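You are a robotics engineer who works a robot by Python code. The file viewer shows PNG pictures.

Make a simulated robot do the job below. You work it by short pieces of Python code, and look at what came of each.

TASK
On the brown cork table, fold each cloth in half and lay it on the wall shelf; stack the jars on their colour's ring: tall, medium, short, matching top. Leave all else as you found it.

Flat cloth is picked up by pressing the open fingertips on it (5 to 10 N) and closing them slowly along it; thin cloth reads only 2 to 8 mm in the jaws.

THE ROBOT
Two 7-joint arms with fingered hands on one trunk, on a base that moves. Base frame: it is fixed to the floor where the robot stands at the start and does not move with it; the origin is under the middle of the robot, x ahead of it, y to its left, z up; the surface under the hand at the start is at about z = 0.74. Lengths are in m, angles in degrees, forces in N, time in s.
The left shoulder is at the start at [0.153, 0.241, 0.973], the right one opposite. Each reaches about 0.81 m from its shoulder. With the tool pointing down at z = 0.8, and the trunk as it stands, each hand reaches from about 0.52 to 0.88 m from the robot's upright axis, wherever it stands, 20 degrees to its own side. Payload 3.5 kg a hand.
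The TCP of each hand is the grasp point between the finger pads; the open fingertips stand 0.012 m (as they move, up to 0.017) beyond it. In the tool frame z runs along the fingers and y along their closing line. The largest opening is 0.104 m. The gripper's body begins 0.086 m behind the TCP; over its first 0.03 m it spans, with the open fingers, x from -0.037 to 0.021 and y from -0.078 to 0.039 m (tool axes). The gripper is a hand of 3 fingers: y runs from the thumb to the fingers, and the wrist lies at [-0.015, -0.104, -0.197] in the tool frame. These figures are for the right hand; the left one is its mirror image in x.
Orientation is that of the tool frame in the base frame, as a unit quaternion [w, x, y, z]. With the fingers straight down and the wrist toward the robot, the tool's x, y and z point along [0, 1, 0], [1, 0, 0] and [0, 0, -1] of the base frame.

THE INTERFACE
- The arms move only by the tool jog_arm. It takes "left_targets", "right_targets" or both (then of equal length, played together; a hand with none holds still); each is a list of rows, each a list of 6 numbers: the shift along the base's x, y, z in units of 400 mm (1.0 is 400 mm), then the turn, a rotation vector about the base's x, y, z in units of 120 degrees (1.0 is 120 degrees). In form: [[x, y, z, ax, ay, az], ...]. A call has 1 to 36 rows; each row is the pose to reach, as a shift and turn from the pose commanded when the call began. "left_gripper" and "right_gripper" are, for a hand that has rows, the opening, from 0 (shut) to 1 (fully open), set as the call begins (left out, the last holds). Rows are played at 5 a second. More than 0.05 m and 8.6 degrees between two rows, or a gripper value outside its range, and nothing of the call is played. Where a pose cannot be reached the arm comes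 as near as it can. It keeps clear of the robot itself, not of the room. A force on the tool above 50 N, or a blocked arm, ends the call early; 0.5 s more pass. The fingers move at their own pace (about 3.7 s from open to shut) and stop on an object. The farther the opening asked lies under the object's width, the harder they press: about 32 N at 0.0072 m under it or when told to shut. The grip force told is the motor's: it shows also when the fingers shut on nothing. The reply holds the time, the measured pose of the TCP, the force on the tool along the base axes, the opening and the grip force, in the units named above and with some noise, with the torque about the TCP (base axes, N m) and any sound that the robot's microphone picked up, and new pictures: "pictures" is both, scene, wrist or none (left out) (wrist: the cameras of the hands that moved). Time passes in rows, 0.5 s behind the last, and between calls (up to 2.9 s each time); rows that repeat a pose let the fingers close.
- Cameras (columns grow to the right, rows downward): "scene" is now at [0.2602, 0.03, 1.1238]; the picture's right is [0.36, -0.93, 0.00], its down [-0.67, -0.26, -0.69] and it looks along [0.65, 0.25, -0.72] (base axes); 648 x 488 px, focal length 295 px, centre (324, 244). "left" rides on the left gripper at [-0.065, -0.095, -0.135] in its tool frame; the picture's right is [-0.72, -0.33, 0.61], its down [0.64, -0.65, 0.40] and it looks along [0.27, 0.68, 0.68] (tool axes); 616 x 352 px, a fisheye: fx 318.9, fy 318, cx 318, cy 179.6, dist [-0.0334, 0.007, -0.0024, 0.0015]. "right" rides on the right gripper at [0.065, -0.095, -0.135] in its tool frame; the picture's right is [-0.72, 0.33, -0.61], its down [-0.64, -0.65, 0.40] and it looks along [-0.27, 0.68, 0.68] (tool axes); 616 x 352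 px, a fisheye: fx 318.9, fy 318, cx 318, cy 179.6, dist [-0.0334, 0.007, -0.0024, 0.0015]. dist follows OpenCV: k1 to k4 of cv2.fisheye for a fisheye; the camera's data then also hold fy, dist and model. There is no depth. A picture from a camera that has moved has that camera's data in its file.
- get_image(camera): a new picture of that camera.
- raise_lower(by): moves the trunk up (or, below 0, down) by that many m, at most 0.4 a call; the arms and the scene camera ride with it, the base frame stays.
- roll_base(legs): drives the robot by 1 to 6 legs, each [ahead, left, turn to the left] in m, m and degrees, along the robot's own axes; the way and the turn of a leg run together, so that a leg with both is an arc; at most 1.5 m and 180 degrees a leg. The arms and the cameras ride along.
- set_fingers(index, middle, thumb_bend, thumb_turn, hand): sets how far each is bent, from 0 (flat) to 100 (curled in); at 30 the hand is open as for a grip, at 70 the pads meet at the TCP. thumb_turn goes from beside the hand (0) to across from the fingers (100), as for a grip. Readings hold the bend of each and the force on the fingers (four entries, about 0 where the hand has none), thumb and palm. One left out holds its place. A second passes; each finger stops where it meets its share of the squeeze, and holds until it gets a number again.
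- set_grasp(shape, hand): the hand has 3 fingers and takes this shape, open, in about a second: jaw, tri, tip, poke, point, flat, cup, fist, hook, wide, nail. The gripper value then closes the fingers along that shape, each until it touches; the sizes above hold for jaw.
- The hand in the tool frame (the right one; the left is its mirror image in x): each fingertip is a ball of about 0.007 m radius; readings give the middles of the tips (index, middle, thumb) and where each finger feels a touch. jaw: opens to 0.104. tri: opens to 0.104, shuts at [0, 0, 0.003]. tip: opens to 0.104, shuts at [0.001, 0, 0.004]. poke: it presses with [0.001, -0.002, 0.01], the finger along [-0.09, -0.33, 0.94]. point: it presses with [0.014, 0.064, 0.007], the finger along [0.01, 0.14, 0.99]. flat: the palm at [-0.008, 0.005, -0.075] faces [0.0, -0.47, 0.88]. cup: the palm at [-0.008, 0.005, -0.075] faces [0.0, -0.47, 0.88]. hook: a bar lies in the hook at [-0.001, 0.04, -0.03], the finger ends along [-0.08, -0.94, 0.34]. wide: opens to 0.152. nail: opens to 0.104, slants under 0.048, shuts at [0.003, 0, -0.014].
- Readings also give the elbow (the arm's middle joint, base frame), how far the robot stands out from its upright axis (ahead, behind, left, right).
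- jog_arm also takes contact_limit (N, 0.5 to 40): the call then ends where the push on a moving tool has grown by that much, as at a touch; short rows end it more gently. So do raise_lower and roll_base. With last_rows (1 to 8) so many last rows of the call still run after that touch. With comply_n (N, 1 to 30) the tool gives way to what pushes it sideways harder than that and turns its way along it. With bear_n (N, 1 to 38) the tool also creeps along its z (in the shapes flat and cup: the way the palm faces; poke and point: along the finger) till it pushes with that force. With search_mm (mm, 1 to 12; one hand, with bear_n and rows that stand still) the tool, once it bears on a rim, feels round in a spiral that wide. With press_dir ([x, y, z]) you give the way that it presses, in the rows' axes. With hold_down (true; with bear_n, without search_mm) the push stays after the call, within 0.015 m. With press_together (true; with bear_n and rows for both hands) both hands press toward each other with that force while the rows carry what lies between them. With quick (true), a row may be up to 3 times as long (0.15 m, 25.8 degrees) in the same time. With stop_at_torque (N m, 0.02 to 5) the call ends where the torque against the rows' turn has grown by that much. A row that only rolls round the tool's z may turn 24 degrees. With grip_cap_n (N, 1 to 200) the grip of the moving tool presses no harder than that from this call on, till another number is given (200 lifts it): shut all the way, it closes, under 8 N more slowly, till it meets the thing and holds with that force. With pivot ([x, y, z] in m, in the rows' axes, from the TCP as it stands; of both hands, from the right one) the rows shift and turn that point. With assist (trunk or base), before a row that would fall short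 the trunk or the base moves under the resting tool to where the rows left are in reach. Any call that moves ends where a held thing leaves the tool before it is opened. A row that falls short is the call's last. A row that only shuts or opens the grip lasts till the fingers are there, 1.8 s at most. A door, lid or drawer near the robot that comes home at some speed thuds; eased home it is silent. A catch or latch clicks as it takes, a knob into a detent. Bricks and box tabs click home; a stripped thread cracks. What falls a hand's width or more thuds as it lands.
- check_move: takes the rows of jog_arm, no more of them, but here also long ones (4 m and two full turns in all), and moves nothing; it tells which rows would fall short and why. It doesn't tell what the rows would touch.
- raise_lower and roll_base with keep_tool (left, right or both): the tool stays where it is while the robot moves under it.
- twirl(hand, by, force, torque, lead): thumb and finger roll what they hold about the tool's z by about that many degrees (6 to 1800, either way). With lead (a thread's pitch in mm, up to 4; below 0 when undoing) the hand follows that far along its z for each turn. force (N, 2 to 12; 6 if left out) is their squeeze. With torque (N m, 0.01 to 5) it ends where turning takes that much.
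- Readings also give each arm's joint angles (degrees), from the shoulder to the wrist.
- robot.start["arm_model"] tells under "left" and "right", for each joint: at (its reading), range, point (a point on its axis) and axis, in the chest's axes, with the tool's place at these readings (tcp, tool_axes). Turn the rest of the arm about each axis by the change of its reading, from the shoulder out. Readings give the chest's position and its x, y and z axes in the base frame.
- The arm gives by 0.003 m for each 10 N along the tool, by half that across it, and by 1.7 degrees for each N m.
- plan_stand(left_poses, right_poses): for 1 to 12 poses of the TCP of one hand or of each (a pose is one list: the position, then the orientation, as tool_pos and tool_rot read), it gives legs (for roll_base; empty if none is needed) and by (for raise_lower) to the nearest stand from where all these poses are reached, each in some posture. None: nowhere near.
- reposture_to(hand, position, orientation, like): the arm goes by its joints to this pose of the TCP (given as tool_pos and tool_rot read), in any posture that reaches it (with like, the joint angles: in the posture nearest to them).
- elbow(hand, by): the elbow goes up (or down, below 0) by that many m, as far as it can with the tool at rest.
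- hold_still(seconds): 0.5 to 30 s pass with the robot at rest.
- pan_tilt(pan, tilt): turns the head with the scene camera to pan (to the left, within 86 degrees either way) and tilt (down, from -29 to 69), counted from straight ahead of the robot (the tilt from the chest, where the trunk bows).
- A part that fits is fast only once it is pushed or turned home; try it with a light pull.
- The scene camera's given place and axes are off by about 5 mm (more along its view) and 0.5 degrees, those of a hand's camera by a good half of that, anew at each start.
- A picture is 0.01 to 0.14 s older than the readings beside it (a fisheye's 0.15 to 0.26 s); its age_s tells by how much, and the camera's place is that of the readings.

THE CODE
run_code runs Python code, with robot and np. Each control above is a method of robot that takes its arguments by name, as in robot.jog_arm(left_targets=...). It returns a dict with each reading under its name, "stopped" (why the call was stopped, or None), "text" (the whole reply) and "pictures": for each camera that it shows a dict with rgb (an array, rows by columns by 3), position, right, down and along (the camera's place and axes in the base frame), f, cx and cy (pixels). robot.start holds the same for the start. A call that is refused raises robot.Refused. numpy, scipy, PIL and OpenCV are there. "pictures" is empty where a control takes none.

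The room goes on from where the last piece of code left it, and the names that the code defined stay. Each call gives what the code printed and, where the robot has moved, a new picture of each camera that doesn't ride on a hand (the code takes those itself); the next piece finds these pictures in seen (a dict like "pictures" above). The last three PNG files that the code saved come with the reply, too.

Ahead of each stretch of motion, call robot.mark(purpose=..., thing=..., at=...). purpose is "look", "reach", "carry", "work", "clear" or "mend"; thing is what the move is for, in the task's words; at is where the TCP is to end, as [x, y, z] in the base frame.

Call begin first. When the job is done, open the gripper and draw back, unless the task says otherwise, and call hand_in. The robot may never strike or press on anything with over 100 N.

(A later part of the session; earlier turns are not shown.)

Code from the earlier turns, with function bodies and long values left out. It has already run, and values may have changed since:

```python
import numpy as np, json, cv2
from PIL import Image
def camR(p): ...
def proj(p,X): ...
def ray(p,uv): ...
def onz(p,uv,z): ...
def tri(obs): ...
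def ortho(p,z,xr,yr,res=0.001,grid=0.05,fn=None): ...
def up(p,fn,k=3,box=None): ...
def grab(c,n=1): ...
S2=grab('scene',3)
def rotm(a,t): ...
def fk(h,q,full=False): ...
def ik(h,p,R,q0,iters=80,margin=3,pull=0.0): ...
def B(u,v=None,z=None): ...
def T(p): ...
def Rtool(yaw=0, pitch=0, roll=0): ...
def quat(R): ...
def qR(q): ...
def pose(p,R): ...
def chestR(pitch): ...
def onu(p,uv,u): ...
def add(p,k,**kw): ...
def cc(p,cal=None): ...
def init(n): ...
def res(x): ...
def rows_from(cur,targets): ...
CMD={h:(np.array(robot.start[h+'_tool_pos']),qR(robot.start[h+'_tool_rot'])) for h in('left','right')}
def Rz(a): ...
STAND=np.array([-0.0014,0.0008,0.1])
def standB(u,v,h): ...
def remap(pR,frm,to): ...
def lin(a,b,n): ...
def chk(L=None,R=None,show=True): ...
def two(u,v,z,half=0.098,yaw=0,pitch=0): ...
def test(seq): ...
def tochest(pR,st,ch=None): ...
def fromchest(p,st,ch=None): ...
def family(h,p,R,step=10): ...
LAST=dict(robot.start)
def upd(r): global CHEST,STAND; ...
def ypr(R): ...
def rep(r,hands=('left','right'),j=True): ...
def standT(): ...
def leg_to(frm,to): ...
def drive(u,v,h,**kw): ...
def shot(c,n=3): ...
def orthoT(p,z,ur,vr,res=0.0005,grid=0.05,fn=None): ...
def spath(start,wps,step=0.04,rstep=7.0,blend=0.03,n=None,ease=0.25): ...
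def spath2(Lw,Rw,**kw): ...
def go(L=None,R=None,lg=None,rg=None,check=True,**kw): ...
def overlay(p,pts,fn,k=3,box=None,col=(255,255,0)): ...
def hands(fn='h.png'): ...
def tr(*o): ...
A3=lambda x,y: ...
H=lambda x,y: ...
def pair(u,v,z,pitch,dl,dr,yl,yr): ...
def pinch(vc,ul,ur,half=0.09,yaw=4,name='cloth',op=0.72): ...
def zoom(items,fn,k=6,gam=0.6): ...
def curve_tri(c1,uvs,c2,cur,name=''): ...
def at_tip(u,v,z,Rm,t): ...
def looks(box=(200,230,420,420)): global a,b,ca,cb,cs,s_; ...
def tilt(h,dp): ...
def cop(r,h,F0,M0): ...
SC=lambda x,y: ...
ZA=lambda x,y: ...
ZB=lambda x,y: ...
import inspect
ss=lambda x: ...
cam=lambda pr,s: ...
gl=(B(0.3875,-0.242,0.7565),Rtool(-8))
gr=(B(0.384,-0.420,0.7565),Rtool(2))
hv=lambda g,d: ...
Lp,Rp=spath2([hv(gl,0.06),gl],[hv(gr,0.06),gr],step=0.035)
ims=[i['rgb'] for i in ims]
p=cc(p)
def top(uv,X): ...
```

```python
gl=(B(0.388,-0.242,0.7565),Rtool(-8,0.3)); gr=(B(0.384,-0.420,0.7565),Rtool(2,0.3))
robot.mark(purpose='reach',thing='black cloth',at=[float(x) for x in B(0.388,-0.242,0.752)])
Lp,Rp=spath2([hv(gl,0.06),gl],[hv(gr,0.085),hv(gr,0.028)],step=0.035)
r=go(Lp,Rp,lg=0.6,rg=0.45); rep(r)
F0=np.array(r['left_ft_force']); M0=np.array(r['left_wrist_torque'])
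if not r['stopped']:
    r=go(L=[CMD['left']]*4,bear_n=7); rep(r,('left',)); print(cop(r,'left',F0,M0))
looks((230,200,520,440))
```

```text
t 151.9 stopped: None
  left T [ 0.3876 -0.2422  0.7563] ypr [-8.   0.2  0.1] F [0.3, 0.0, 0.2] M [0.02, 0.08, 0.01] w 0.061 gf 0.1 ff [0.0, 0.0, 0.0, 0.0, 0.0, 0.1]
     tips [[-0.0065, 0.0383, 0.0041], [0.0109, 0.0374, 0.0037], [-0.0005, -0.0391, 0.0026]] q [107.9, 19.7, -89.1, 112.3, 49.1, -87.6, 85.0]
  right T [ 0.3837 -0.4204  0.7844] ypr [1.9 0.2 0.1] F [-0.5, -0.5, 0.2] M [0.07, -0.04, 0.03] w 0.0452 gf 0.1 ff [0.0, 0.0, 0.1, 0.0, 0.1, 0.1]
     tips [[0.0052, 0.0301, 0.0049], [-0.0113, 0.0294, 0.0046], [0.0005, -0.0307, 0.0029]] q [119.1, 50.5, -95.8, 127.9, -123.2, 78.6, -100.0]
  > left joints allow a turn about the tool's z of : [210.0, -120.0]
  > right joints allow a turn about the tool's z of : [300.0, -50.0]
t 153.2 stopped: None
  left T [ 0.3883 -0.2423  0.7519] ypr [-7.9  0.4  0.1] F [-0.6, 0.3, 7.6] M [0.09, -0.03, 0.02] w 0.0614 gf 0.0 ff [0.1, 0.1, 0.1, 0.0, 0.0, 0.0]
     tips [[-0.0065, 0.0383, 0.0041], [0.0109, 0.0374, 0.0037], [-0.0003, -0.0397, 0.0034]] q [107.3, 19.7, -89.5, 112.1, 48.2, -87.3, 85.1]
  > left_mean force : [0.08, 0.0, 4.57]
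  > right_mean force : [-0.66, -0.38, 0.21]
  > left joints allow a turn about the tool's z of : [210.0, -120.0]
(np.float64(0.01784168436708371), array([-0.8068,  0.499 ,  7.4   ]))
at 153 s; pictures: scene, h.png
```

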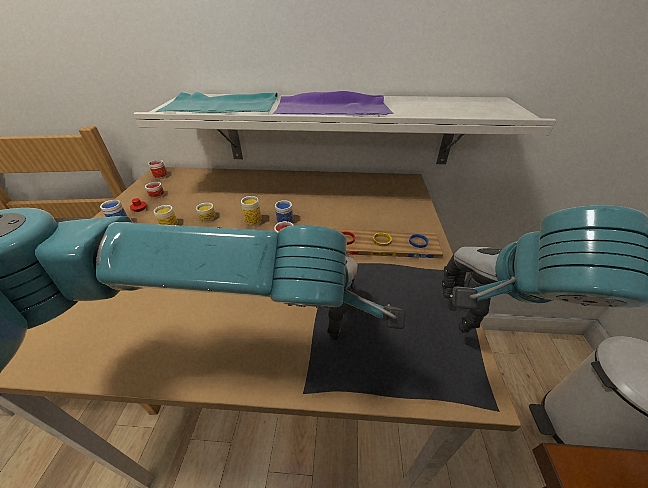

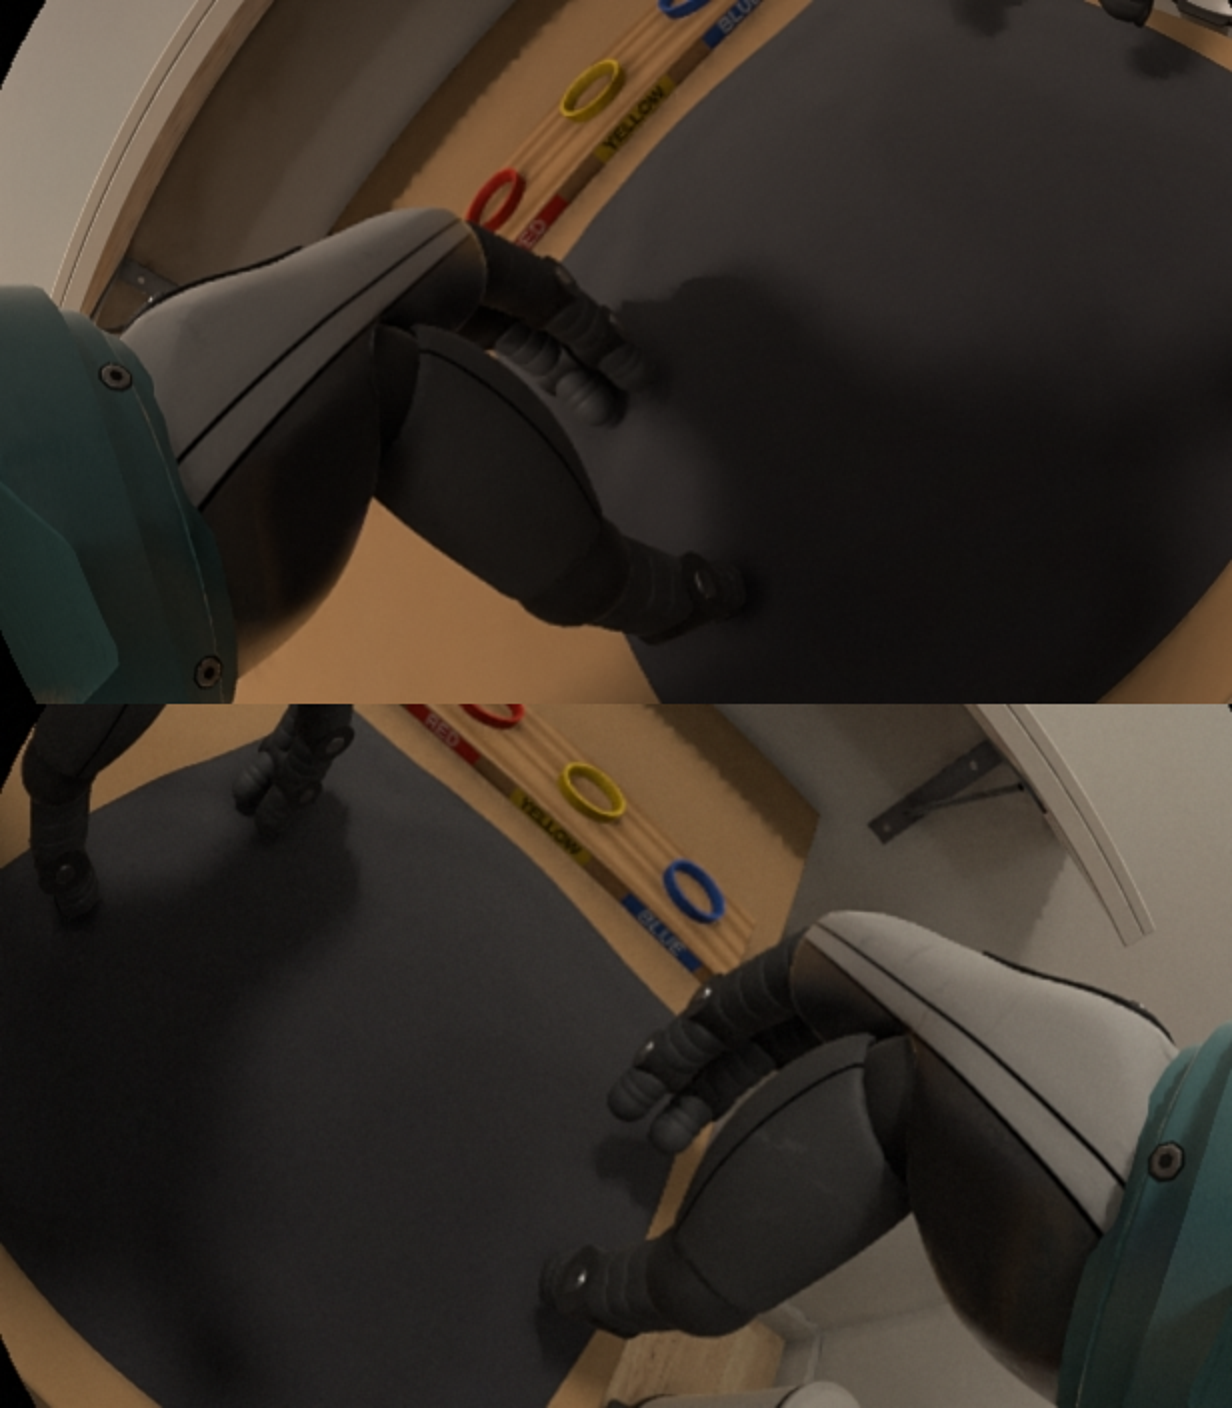

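```python
robot.mark(purpose='work',thing='black cloth',at=[float(x) for x in B(0.388,-0.242,0.752)])
tgt=tilt('left',0.2); print(ypr(tgt[1]))
r=go(L=[tgt]*12,lg=0.015,bear_n=7,grip_cap_n=10); rep(r,('left',))
a,b=hands(); s_=shot('scene'); ca,cb,cs=cc(a),cc(b),cc(s_)
zoom([(s_,(280,240,520,430))],'z1.png',k=6,gam=0.55)
Image.fromarray((255*(np.vstack([a['rgb'],b['rgb']])/255.)**0.55).astype(np.uint8)).resize((1232,1408),Image.BICUBIC).save('h.png')
```

```text
[-7.8703  0.6084  0.0617]
t 156.1 stopped: None
  left T [ 0.3865 -0.2426  0.7511] ypr [-7.9  0.3  0.1] F [-3.1, -0.4, 4.9] M [0.06, 0.18, 0.0] w 0.0236 gf 10.0 ff [0.0, 0.0, 0.0, 0.0, 0.8, 0.0]
     tips [[-0.0058, 0.01, 0.002], [0.0113, 0.0094, 0.0019], [0.0006, -0.0198, 0.0019]] q [107.2, 19.6, -89.4, 112.4, 48.2, -87.4, 85.3]
  > left_mean force : [0.52, -0.01, 6.84]
  > left_touch : [None, None, [-0.0037, -0.0226, 0.0112]]
  > right_mean force : [-0.67, -0.27, 0.1]
  > left joints allow a turn about the tool's z of : [210.0, -130.0]
at 157 s; pictures: scene, z1.png, h.png
```

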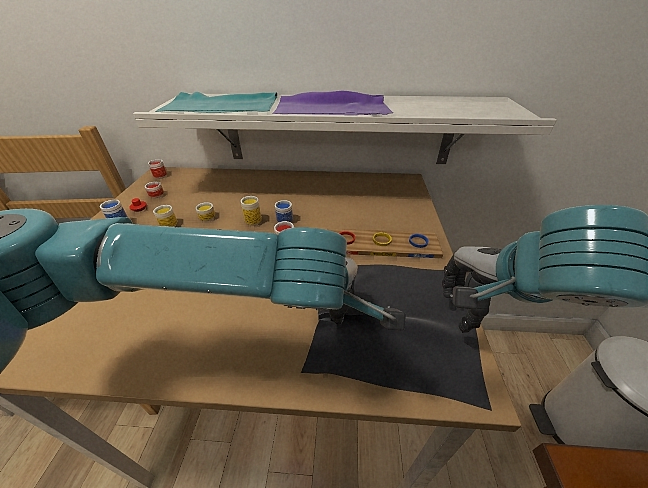

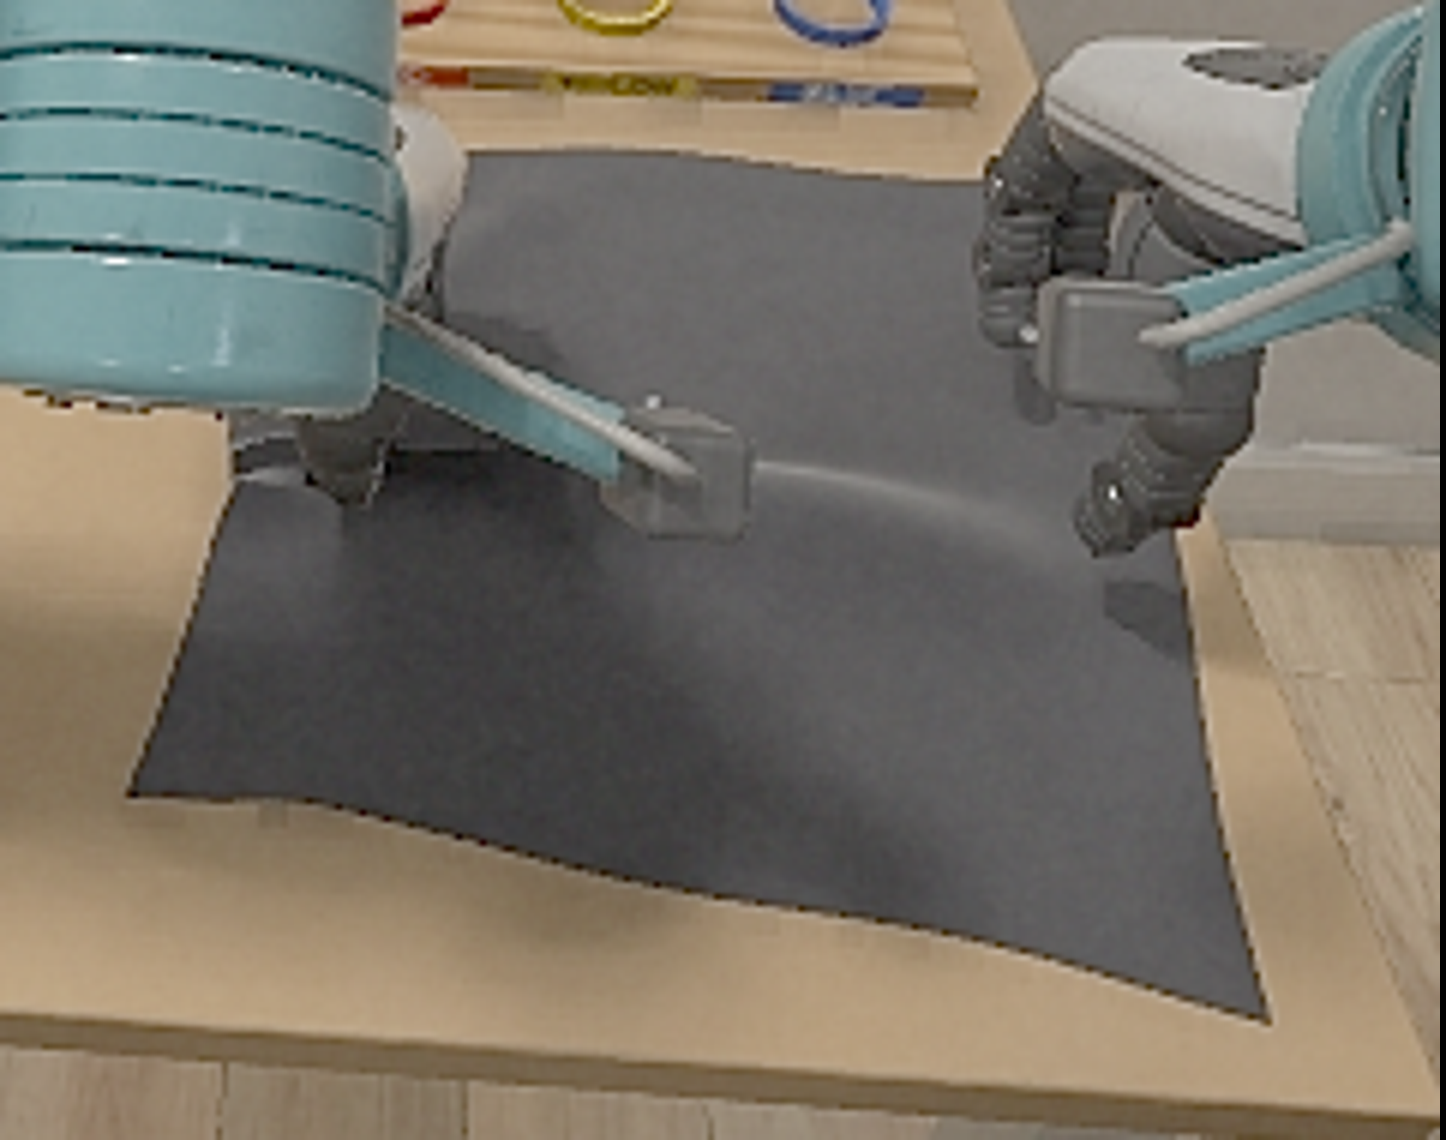

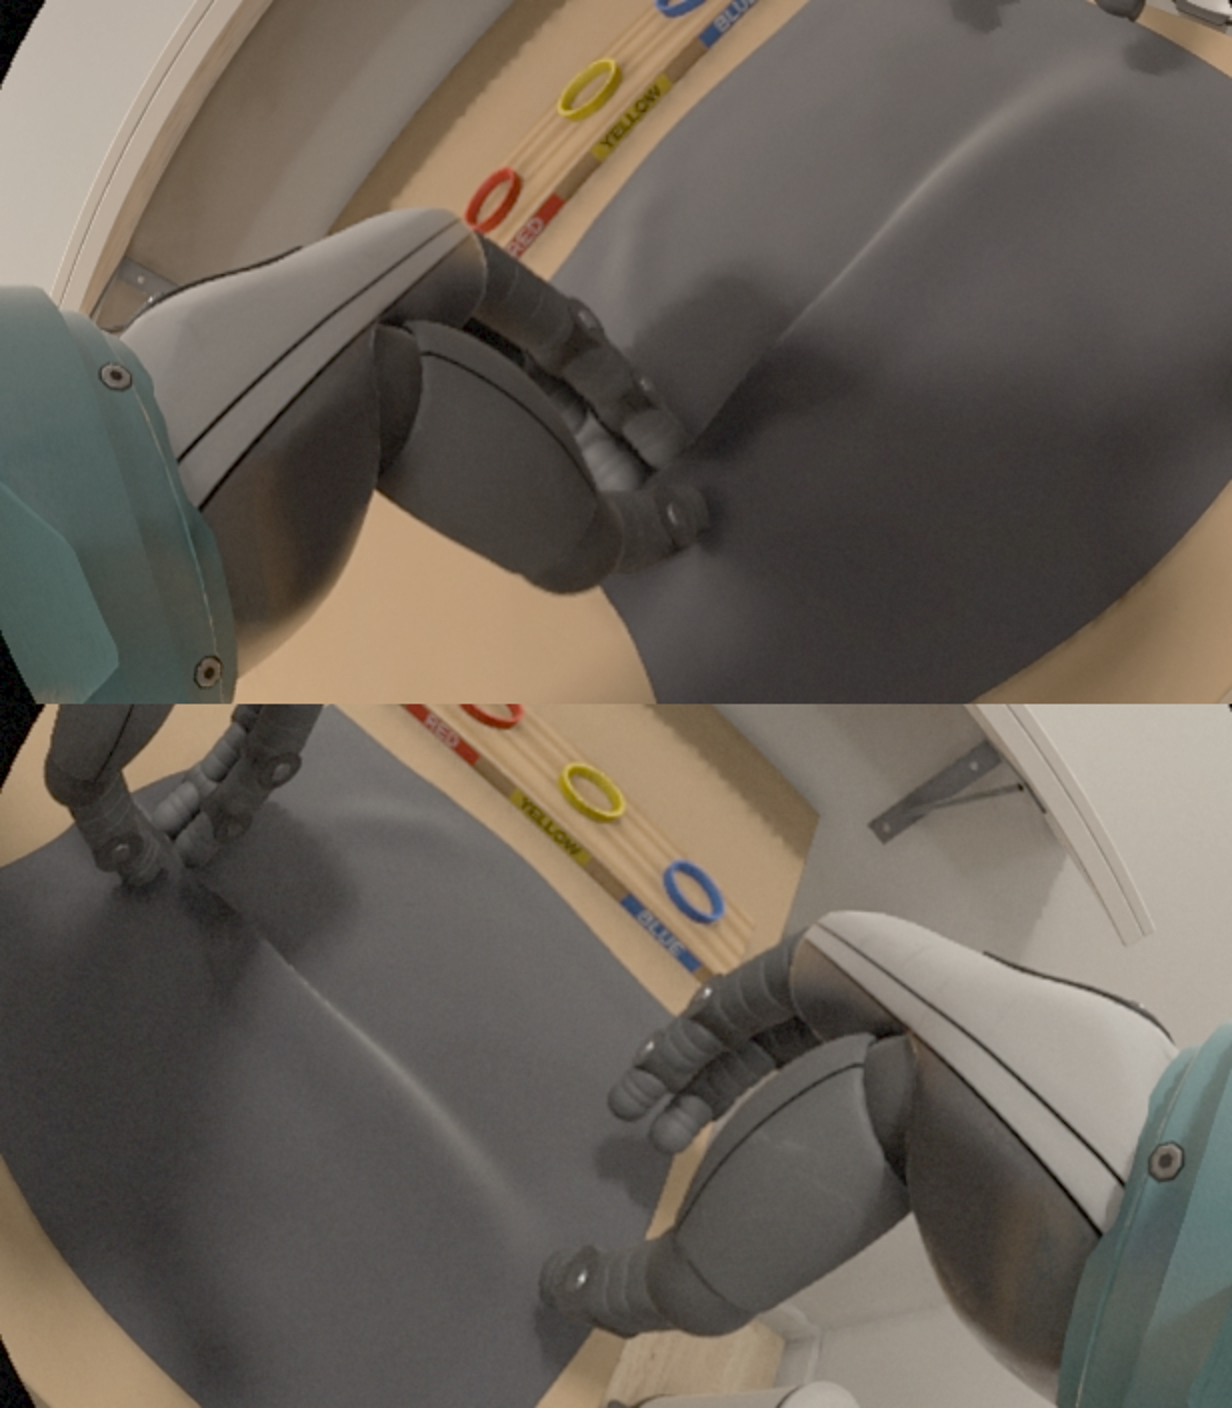

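```python
a=shot('left',6); b=shot('right',6); s_=shot('scene',6); ca,cb,cs=cc(a),cc(b),cc(s_)
def zc(items,fn,k,lo=10,hi=110):
    ims=[]
    for p,box in items:
        x=np.clip((p['rgb'].astype(float)-lo)/(hi-lo),0,1)**0.7*255
        im=Image.fromarray(x.astype(np.uint8)).crop(box); ims.append(np.array(im.resize((im.width*k,im.height*k),Image.BICUBIC)))
    h=max(i.shape[0] for i in ims); Image.fromarray(np.hstack([np.pad(i,((0,h-i.shape[0]),(0,6),(0,0))) for i in ims])).save(fn)
zc([(a,(270,160,420,320)),(b,(20,10,160,150))],'z1.png',6,10,90)
zc([(s_,(300,290,380,345))],'z2.png',14,5,110)
orthoT(s_,0.7412,(0.22,0.56),(-0.50,-0.16),res=0.0004,grid=0.02,fn='o1.png');
r=upd(robot.get_image(camera='left')) if False else None
print({k:LAST[k] for k in LAST if 'left' in k})
```

```text
{'left_tool_pos': [0.432, -0.1472, 0.7511], 'left_tool_rot': [0.001, 0.673, 0.74, 0.003], 'left_ft_force': [-3.1, -0.4, 4.9], 'left_wrist_torque': [0.06, 0.18, 0.0], 'left_gripper_width': 0.0236, 'left_finger_force': 10.0, 'left_shape': 'jaw', 'left_bend': [70.0, 70.0, 57.0, 100.0], 'left_finger forces': [0.0, 0.0, 0.0, 0.0, 0.8, 0.0], 'left_fingertips': [[-0.0058, 0.01, 0.002], [0.0113, 0.0094, 0.0019], [0.0006, -0.0198, 0.0019]], 'left_joint angles': [107.2, 19.6, -89.4, 112.4, 48.2, -87.4, 85.3], 'left_elbow': [0.246, 0.126, 0.946], 'trunk travel left (down, up)': [-0.072, 0.682], "left joints allow a turn about the tool's z of": [210.0, -130.0], 'left_mean force': [0.52, -0.01, 6.84], 'left_touch': [None, None, [-0.0037, -0.0226, 0.0112]]}
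at 157 s; pictures: z1.png, z2.png, o1.png
```

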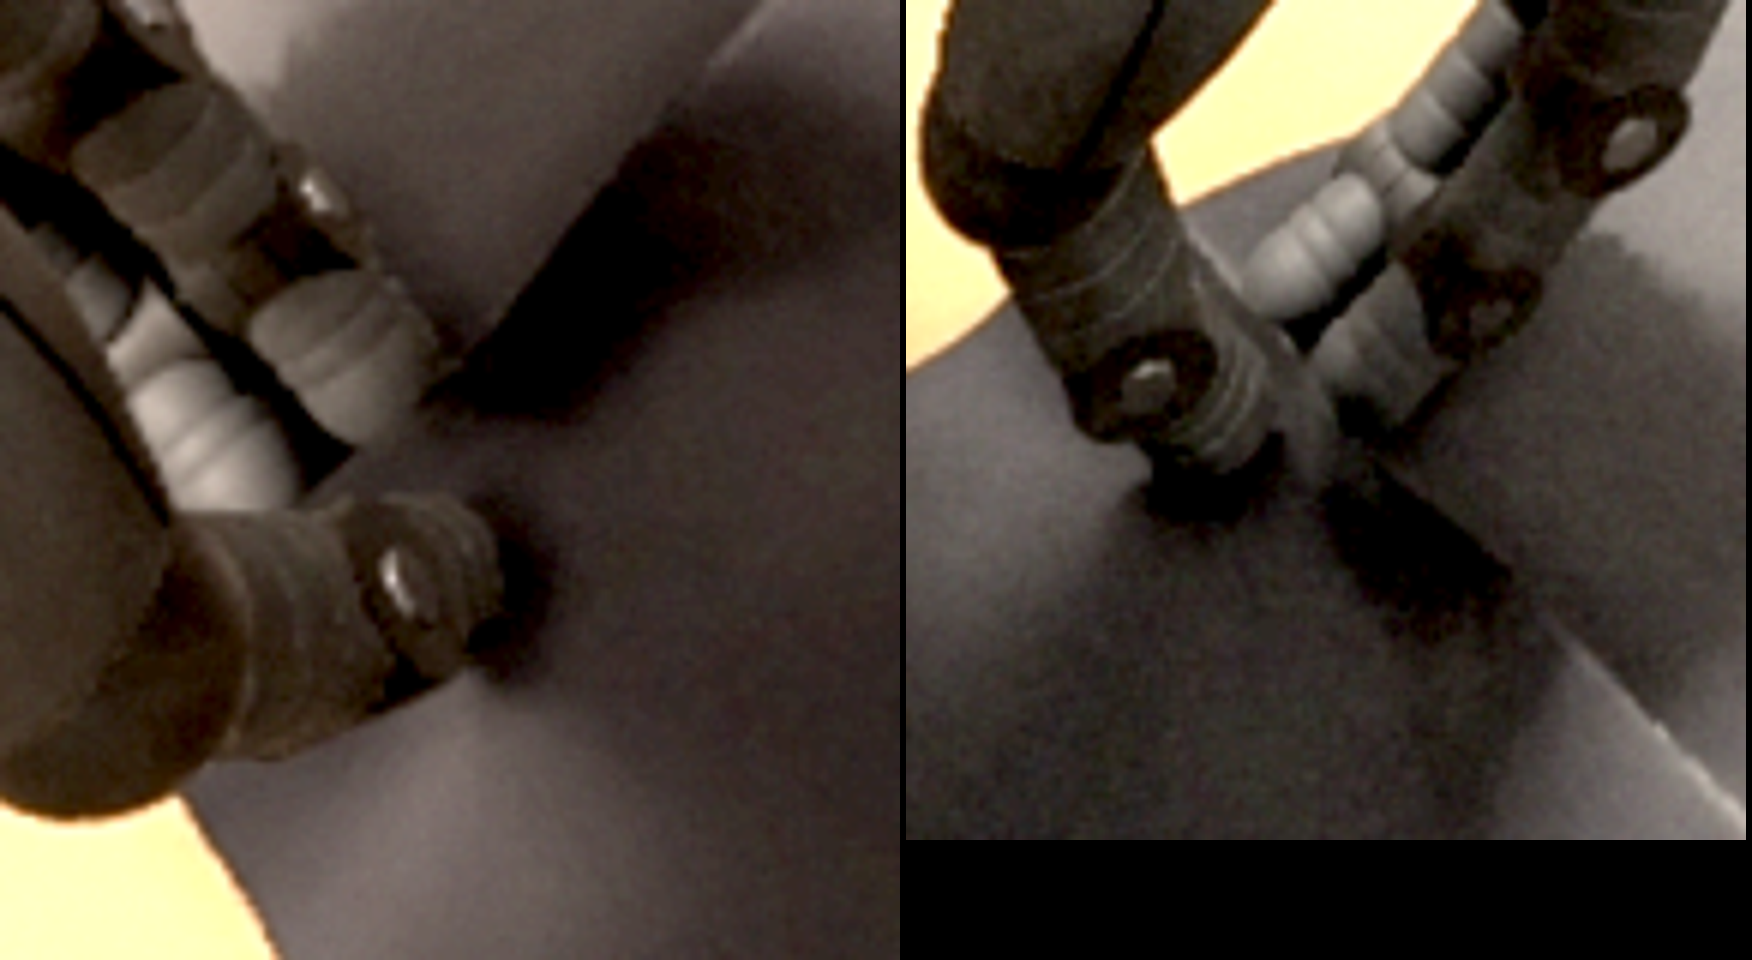

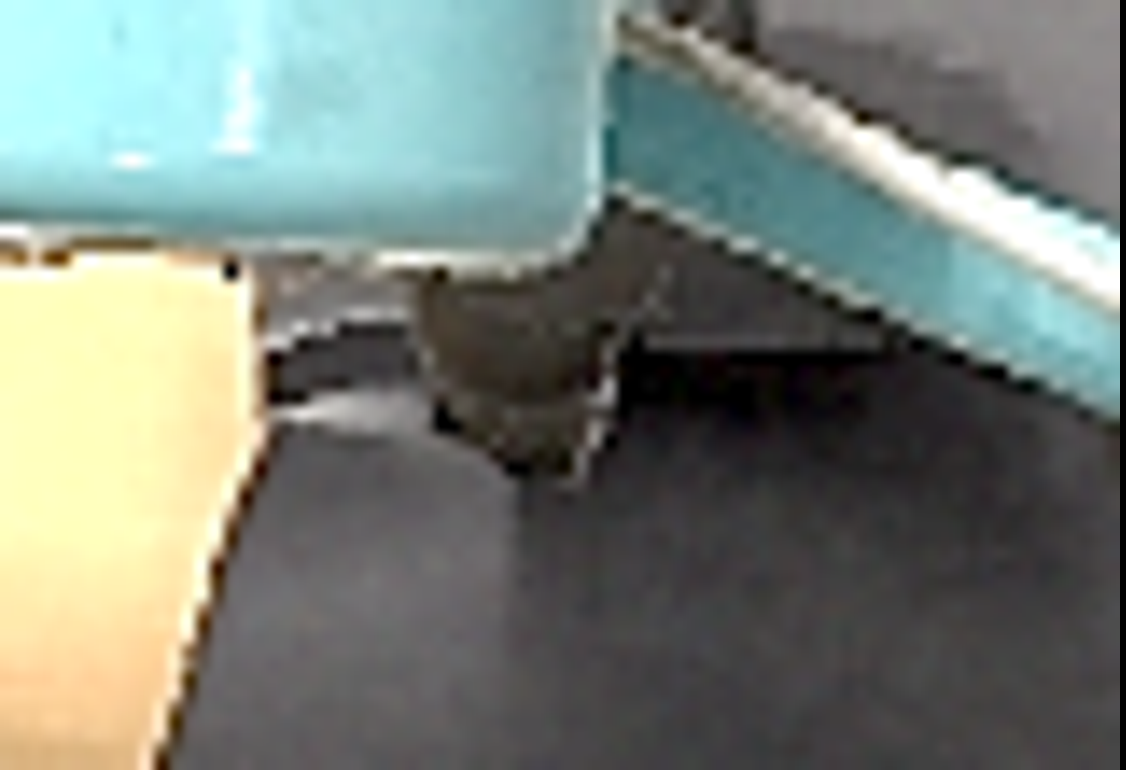

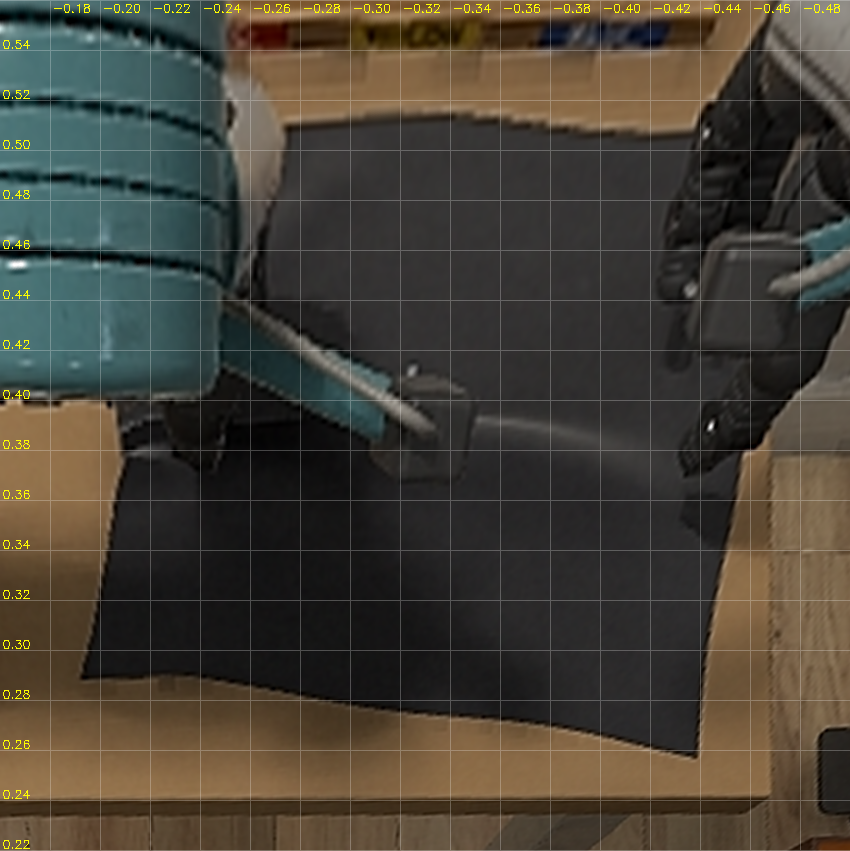

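```python
robot.mark(purpose='mend',thing='black cloth',at=[float(x) for x in B(0.386,-0.242,0.752)])
l0=CMD['left']
p1=(B(0.3875,-0.2426,0.7555),Rtool(-8,0)); p2=(B(0.394,-0.2435,0.7565),Rtool(-8,-1.5)); p3=(B(0.3955,-0.2437,0.7545),Rtool(-8,-2.5))
r=go(L=[p1,p1]); 
r=go(L=lin(p1,p2,3)+[p3],lg=0.32); rep(r,('left',))
F0=np.array(r['left_ft_force']); M0=np.array(r['left_wrist_torque'])
a=shot('left',6); b=shot('right',6); s_=shot('scene',6); ca,cb,cs=cc(a),cc(b),cc(s_)
zc([(a,(270,160,420,320)),(b,(20,10,160,150))],'z1.png',6,10,90)
zc([(s_,(300,290,380,345))],'z2.png',14,5,110)
```

```text
t 158.8 stopped: None
  left T [ 0.3961 -0.2444  0.7548] ypr [-7.9 -2.4 -0.1] F [-0.2, -0.3, 0.0] M [0.05, -0.01, 0.03] w 0.0326 gf 0.1 ff [0.1, 0.0, 0.0, 0.0, 0.1, 0.0]
     tips [[-0.0064, 0.0244, 0.0037], [0.0109, 0.0245, 0.004], [-0.0001, -0.0252, 0.0027]] q [107.5, 18.8, -87.9, 108.1, 52.0, -86.6, 81.7]
  > left joints allow a turn about the tool's z of : [160.0, -120.0]
at 159 s; pictures: scene, z1.png, z2.png
```

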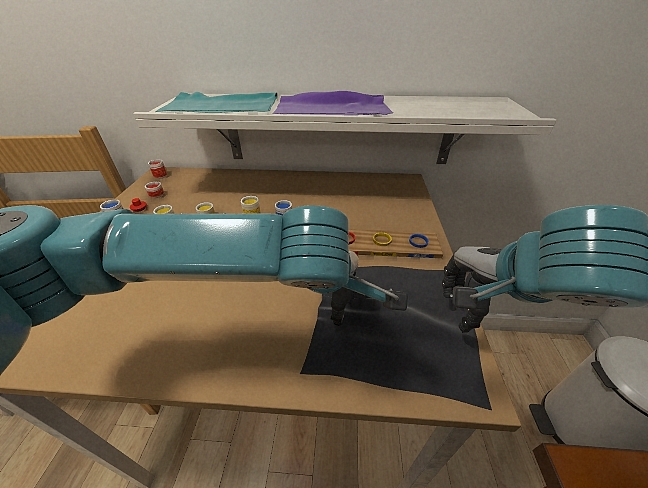

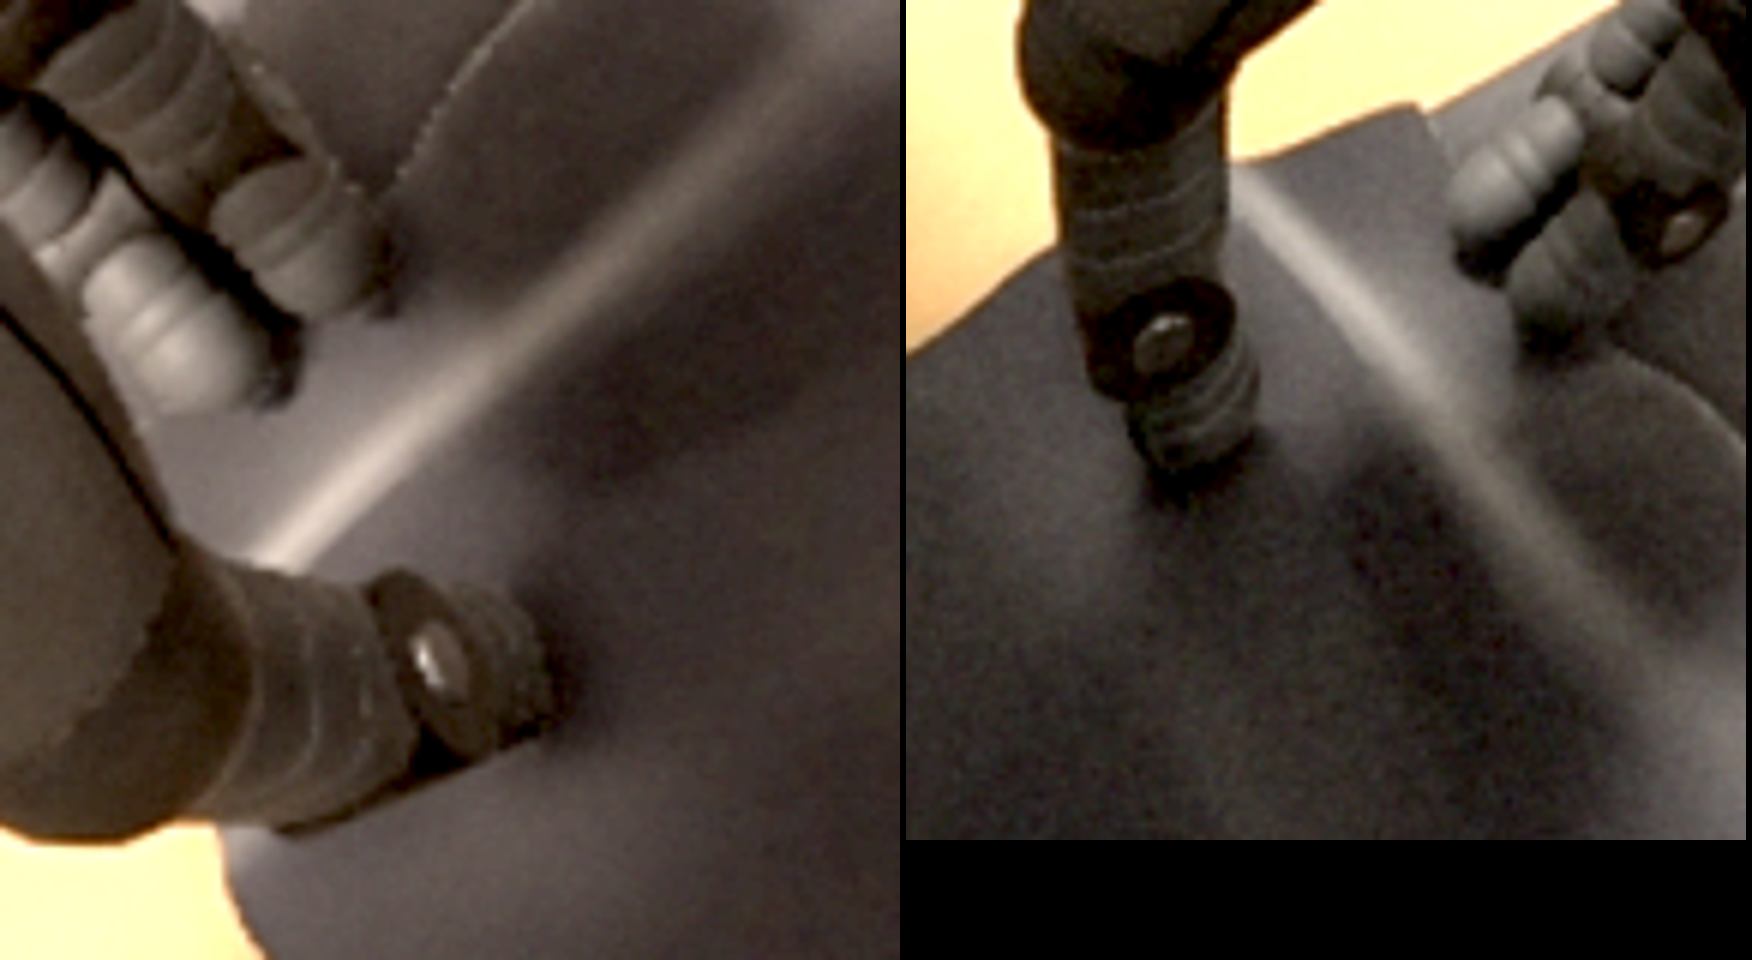

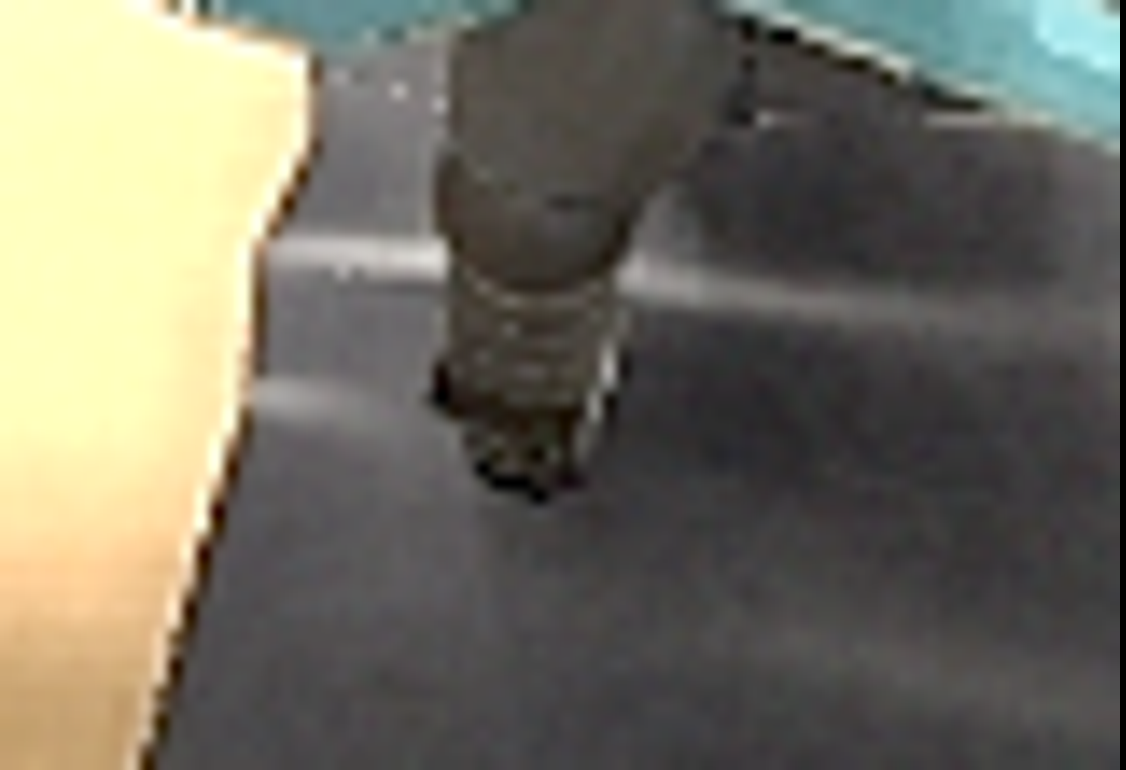

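```python
def hb(gam=0.55): Image.fromarray((255*(np.vstack([a['rgb'],b['rgb']])/255.)**gam).astype(np.uint8)).resize((1232,1408),Image.BICUBIC).save('h.png')
hb()
def brt(p,lo=8,hi=120):
    q=dict(p); q['rgb']=(np.clip((p['rgb'].astype(float)-lo)/(hi-lo),0,1)**0.7*255).astype(np.uint8); return q
orthoT(brt(s_),0.7412,(0.22,0.56),(-0.50,-0.16),res=0.0004,grid=0.02,fn='o1.png');
orthoT(brt(b),0.7412,(0.22,0.56),(-0.50,-0.16),res=0.0004,grid=0.02,fn='o2.png');
print(T(cb['position']),T(ca['position']),T(cs['position']))
```

```text
[ 0.2848 -0.3597  0.9196] [ 0.2957 -0.2914  0.8965] [ 0.0907 -0.2412  1.1413]
at 159 s; pictures: h.png, o1.png, o2.png
```

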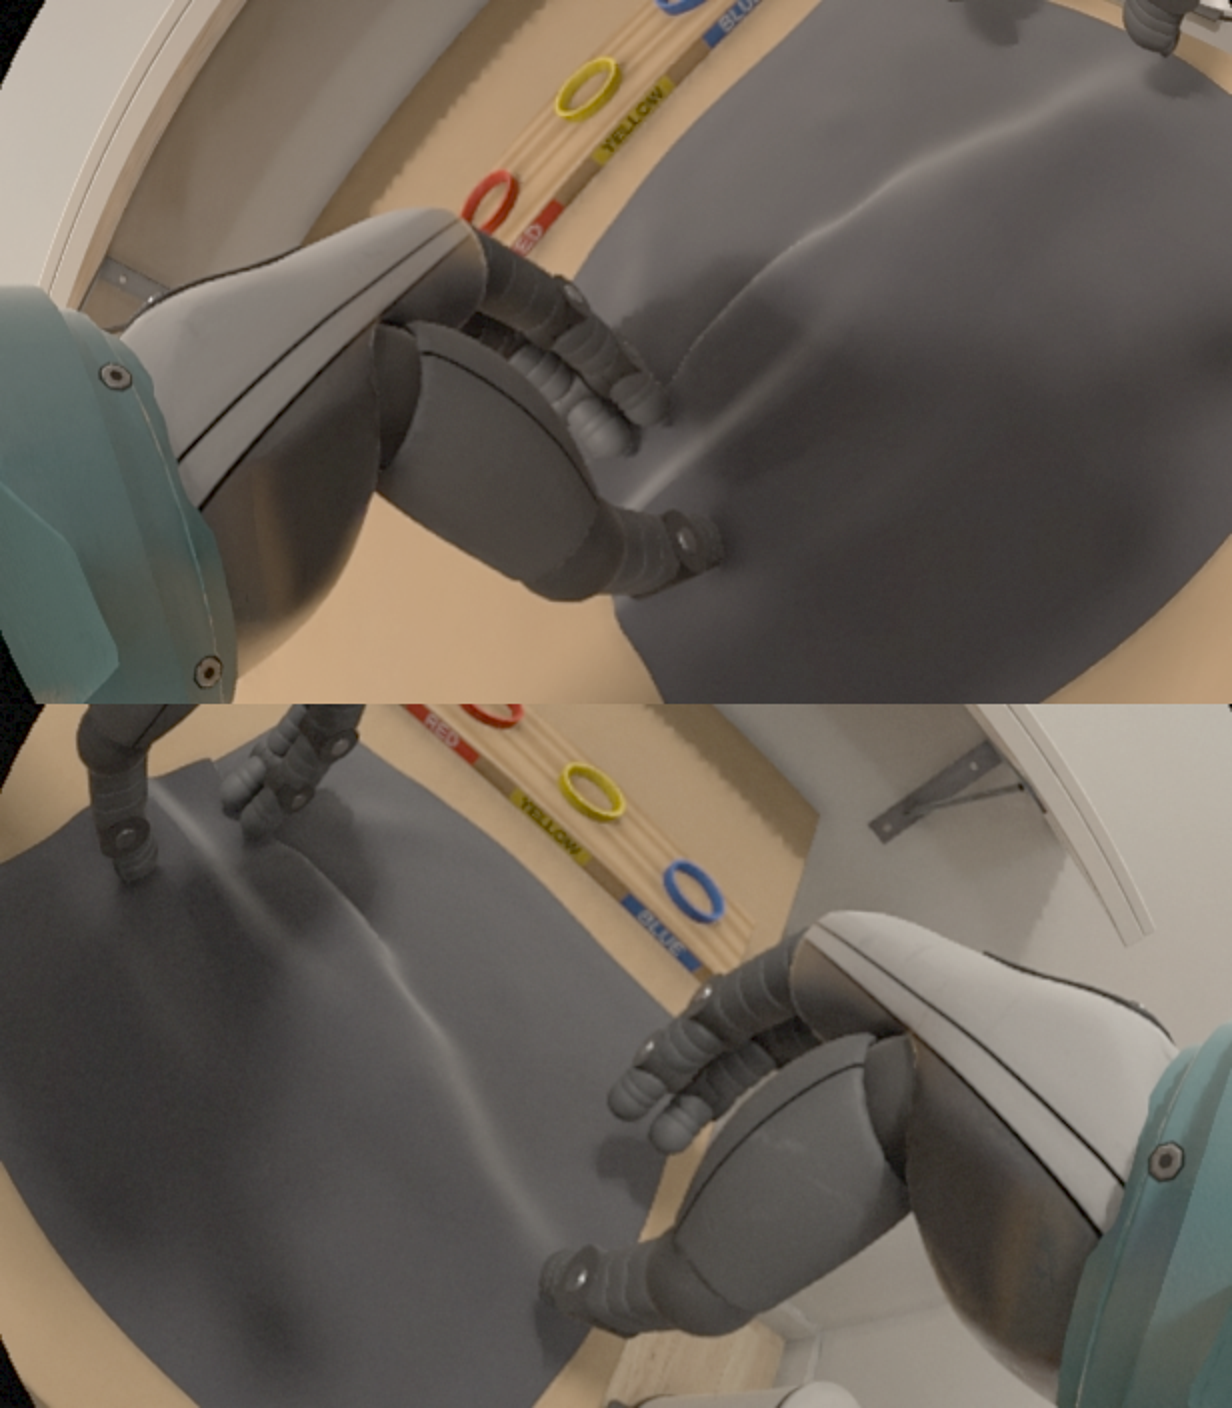

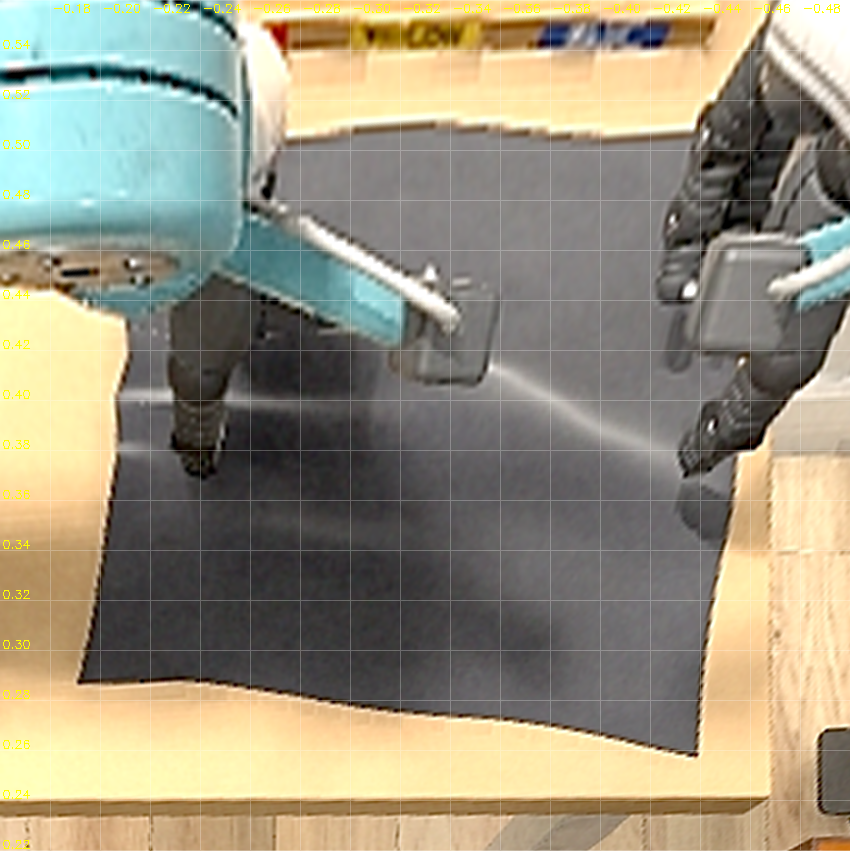

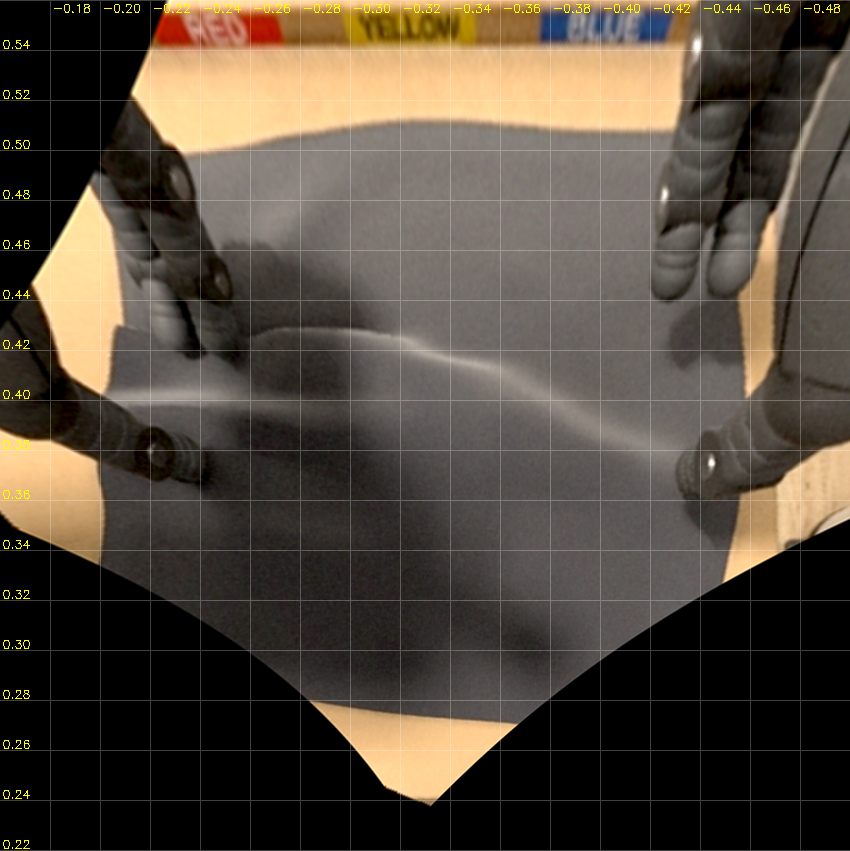

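```python
robot.mark(purpose='mend',thing='black cloth',at=[float(x) for x in B(0.377,-0.242,0.758)])
Rm=Rtool(-8,13); th=lambda op:np.array([0,-(0.008+0.052*op),0.003])
pA=at_tip(0.370,-0.241,0.7490,Rm,th(0.32))
r=go(L=spath(CMD['left'],[pA],step=0.01,rstep=5)); rep(r,('left',),j=False)
pB=at_tip(0.335,-0.239,0.7490,Rm,th(0.66)); dz=CMD['left'][0][2]-pA[0][2]
r=go(L=lin(CMD['left'],pB,7),lg=0.66,bear_n=3,grip_cap_n=200); rep(r,('left',))
a=shot('left',4); b=shot('right',4); s_=shot('scene',4); ca,cb,cs=cc(a),cc(b),cc(s_); hb()
orthoT(brt(s_),0.7412,(0.22,0.56),(-0.50,-0.16),res=0.0004,grid=0.02,fn='o1.png');
orthoT(brt(b),0.7412,(0.22,0.56),(-0.50,-0.16),res=0.0004,grid=0.02,fn='o2.png');
```

```text
t 160.4 stopped: None
  left T [ 0.3925 -0.2447  0.7582] ypr [-7.9 12.8 -0.2] F [0.2, 0.4, 2.8] M [0.03, 0.17, -0.02] w 0.0332 gf 0.0 ff [0.1, 0.0, 0.0, 0.0, 0.1, 0.1]
  > left joints allow a turn about the tool's z of : [240.0, -50.0]
t 162.3 stopped: None
  left T [ 0.3757 -0.2442  0.7604] ypr [-7.9 12.8  0.3] F [1.8, 0.8, 2.2] M [0.0, 0.23, -0.06] w 0.0699 gf 0.2 ff [0.0, 0.0, 0.0, 0.0, 0.0, 0.0]
     tips [[-0.0065, 0.0409, 0.0045], [0.0104, 0.0406, 0.0035], [0.0003, -0.0436, 0.0006]] q [106.6, 19.8, -93.5, 122.5, 33.3, -92.9, 94.4]
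  > left joints allow a turn about the tool's z of : [240.0, -50.0]
at 162 s; pictures: scene, h.png, o1.png, o2.png
```

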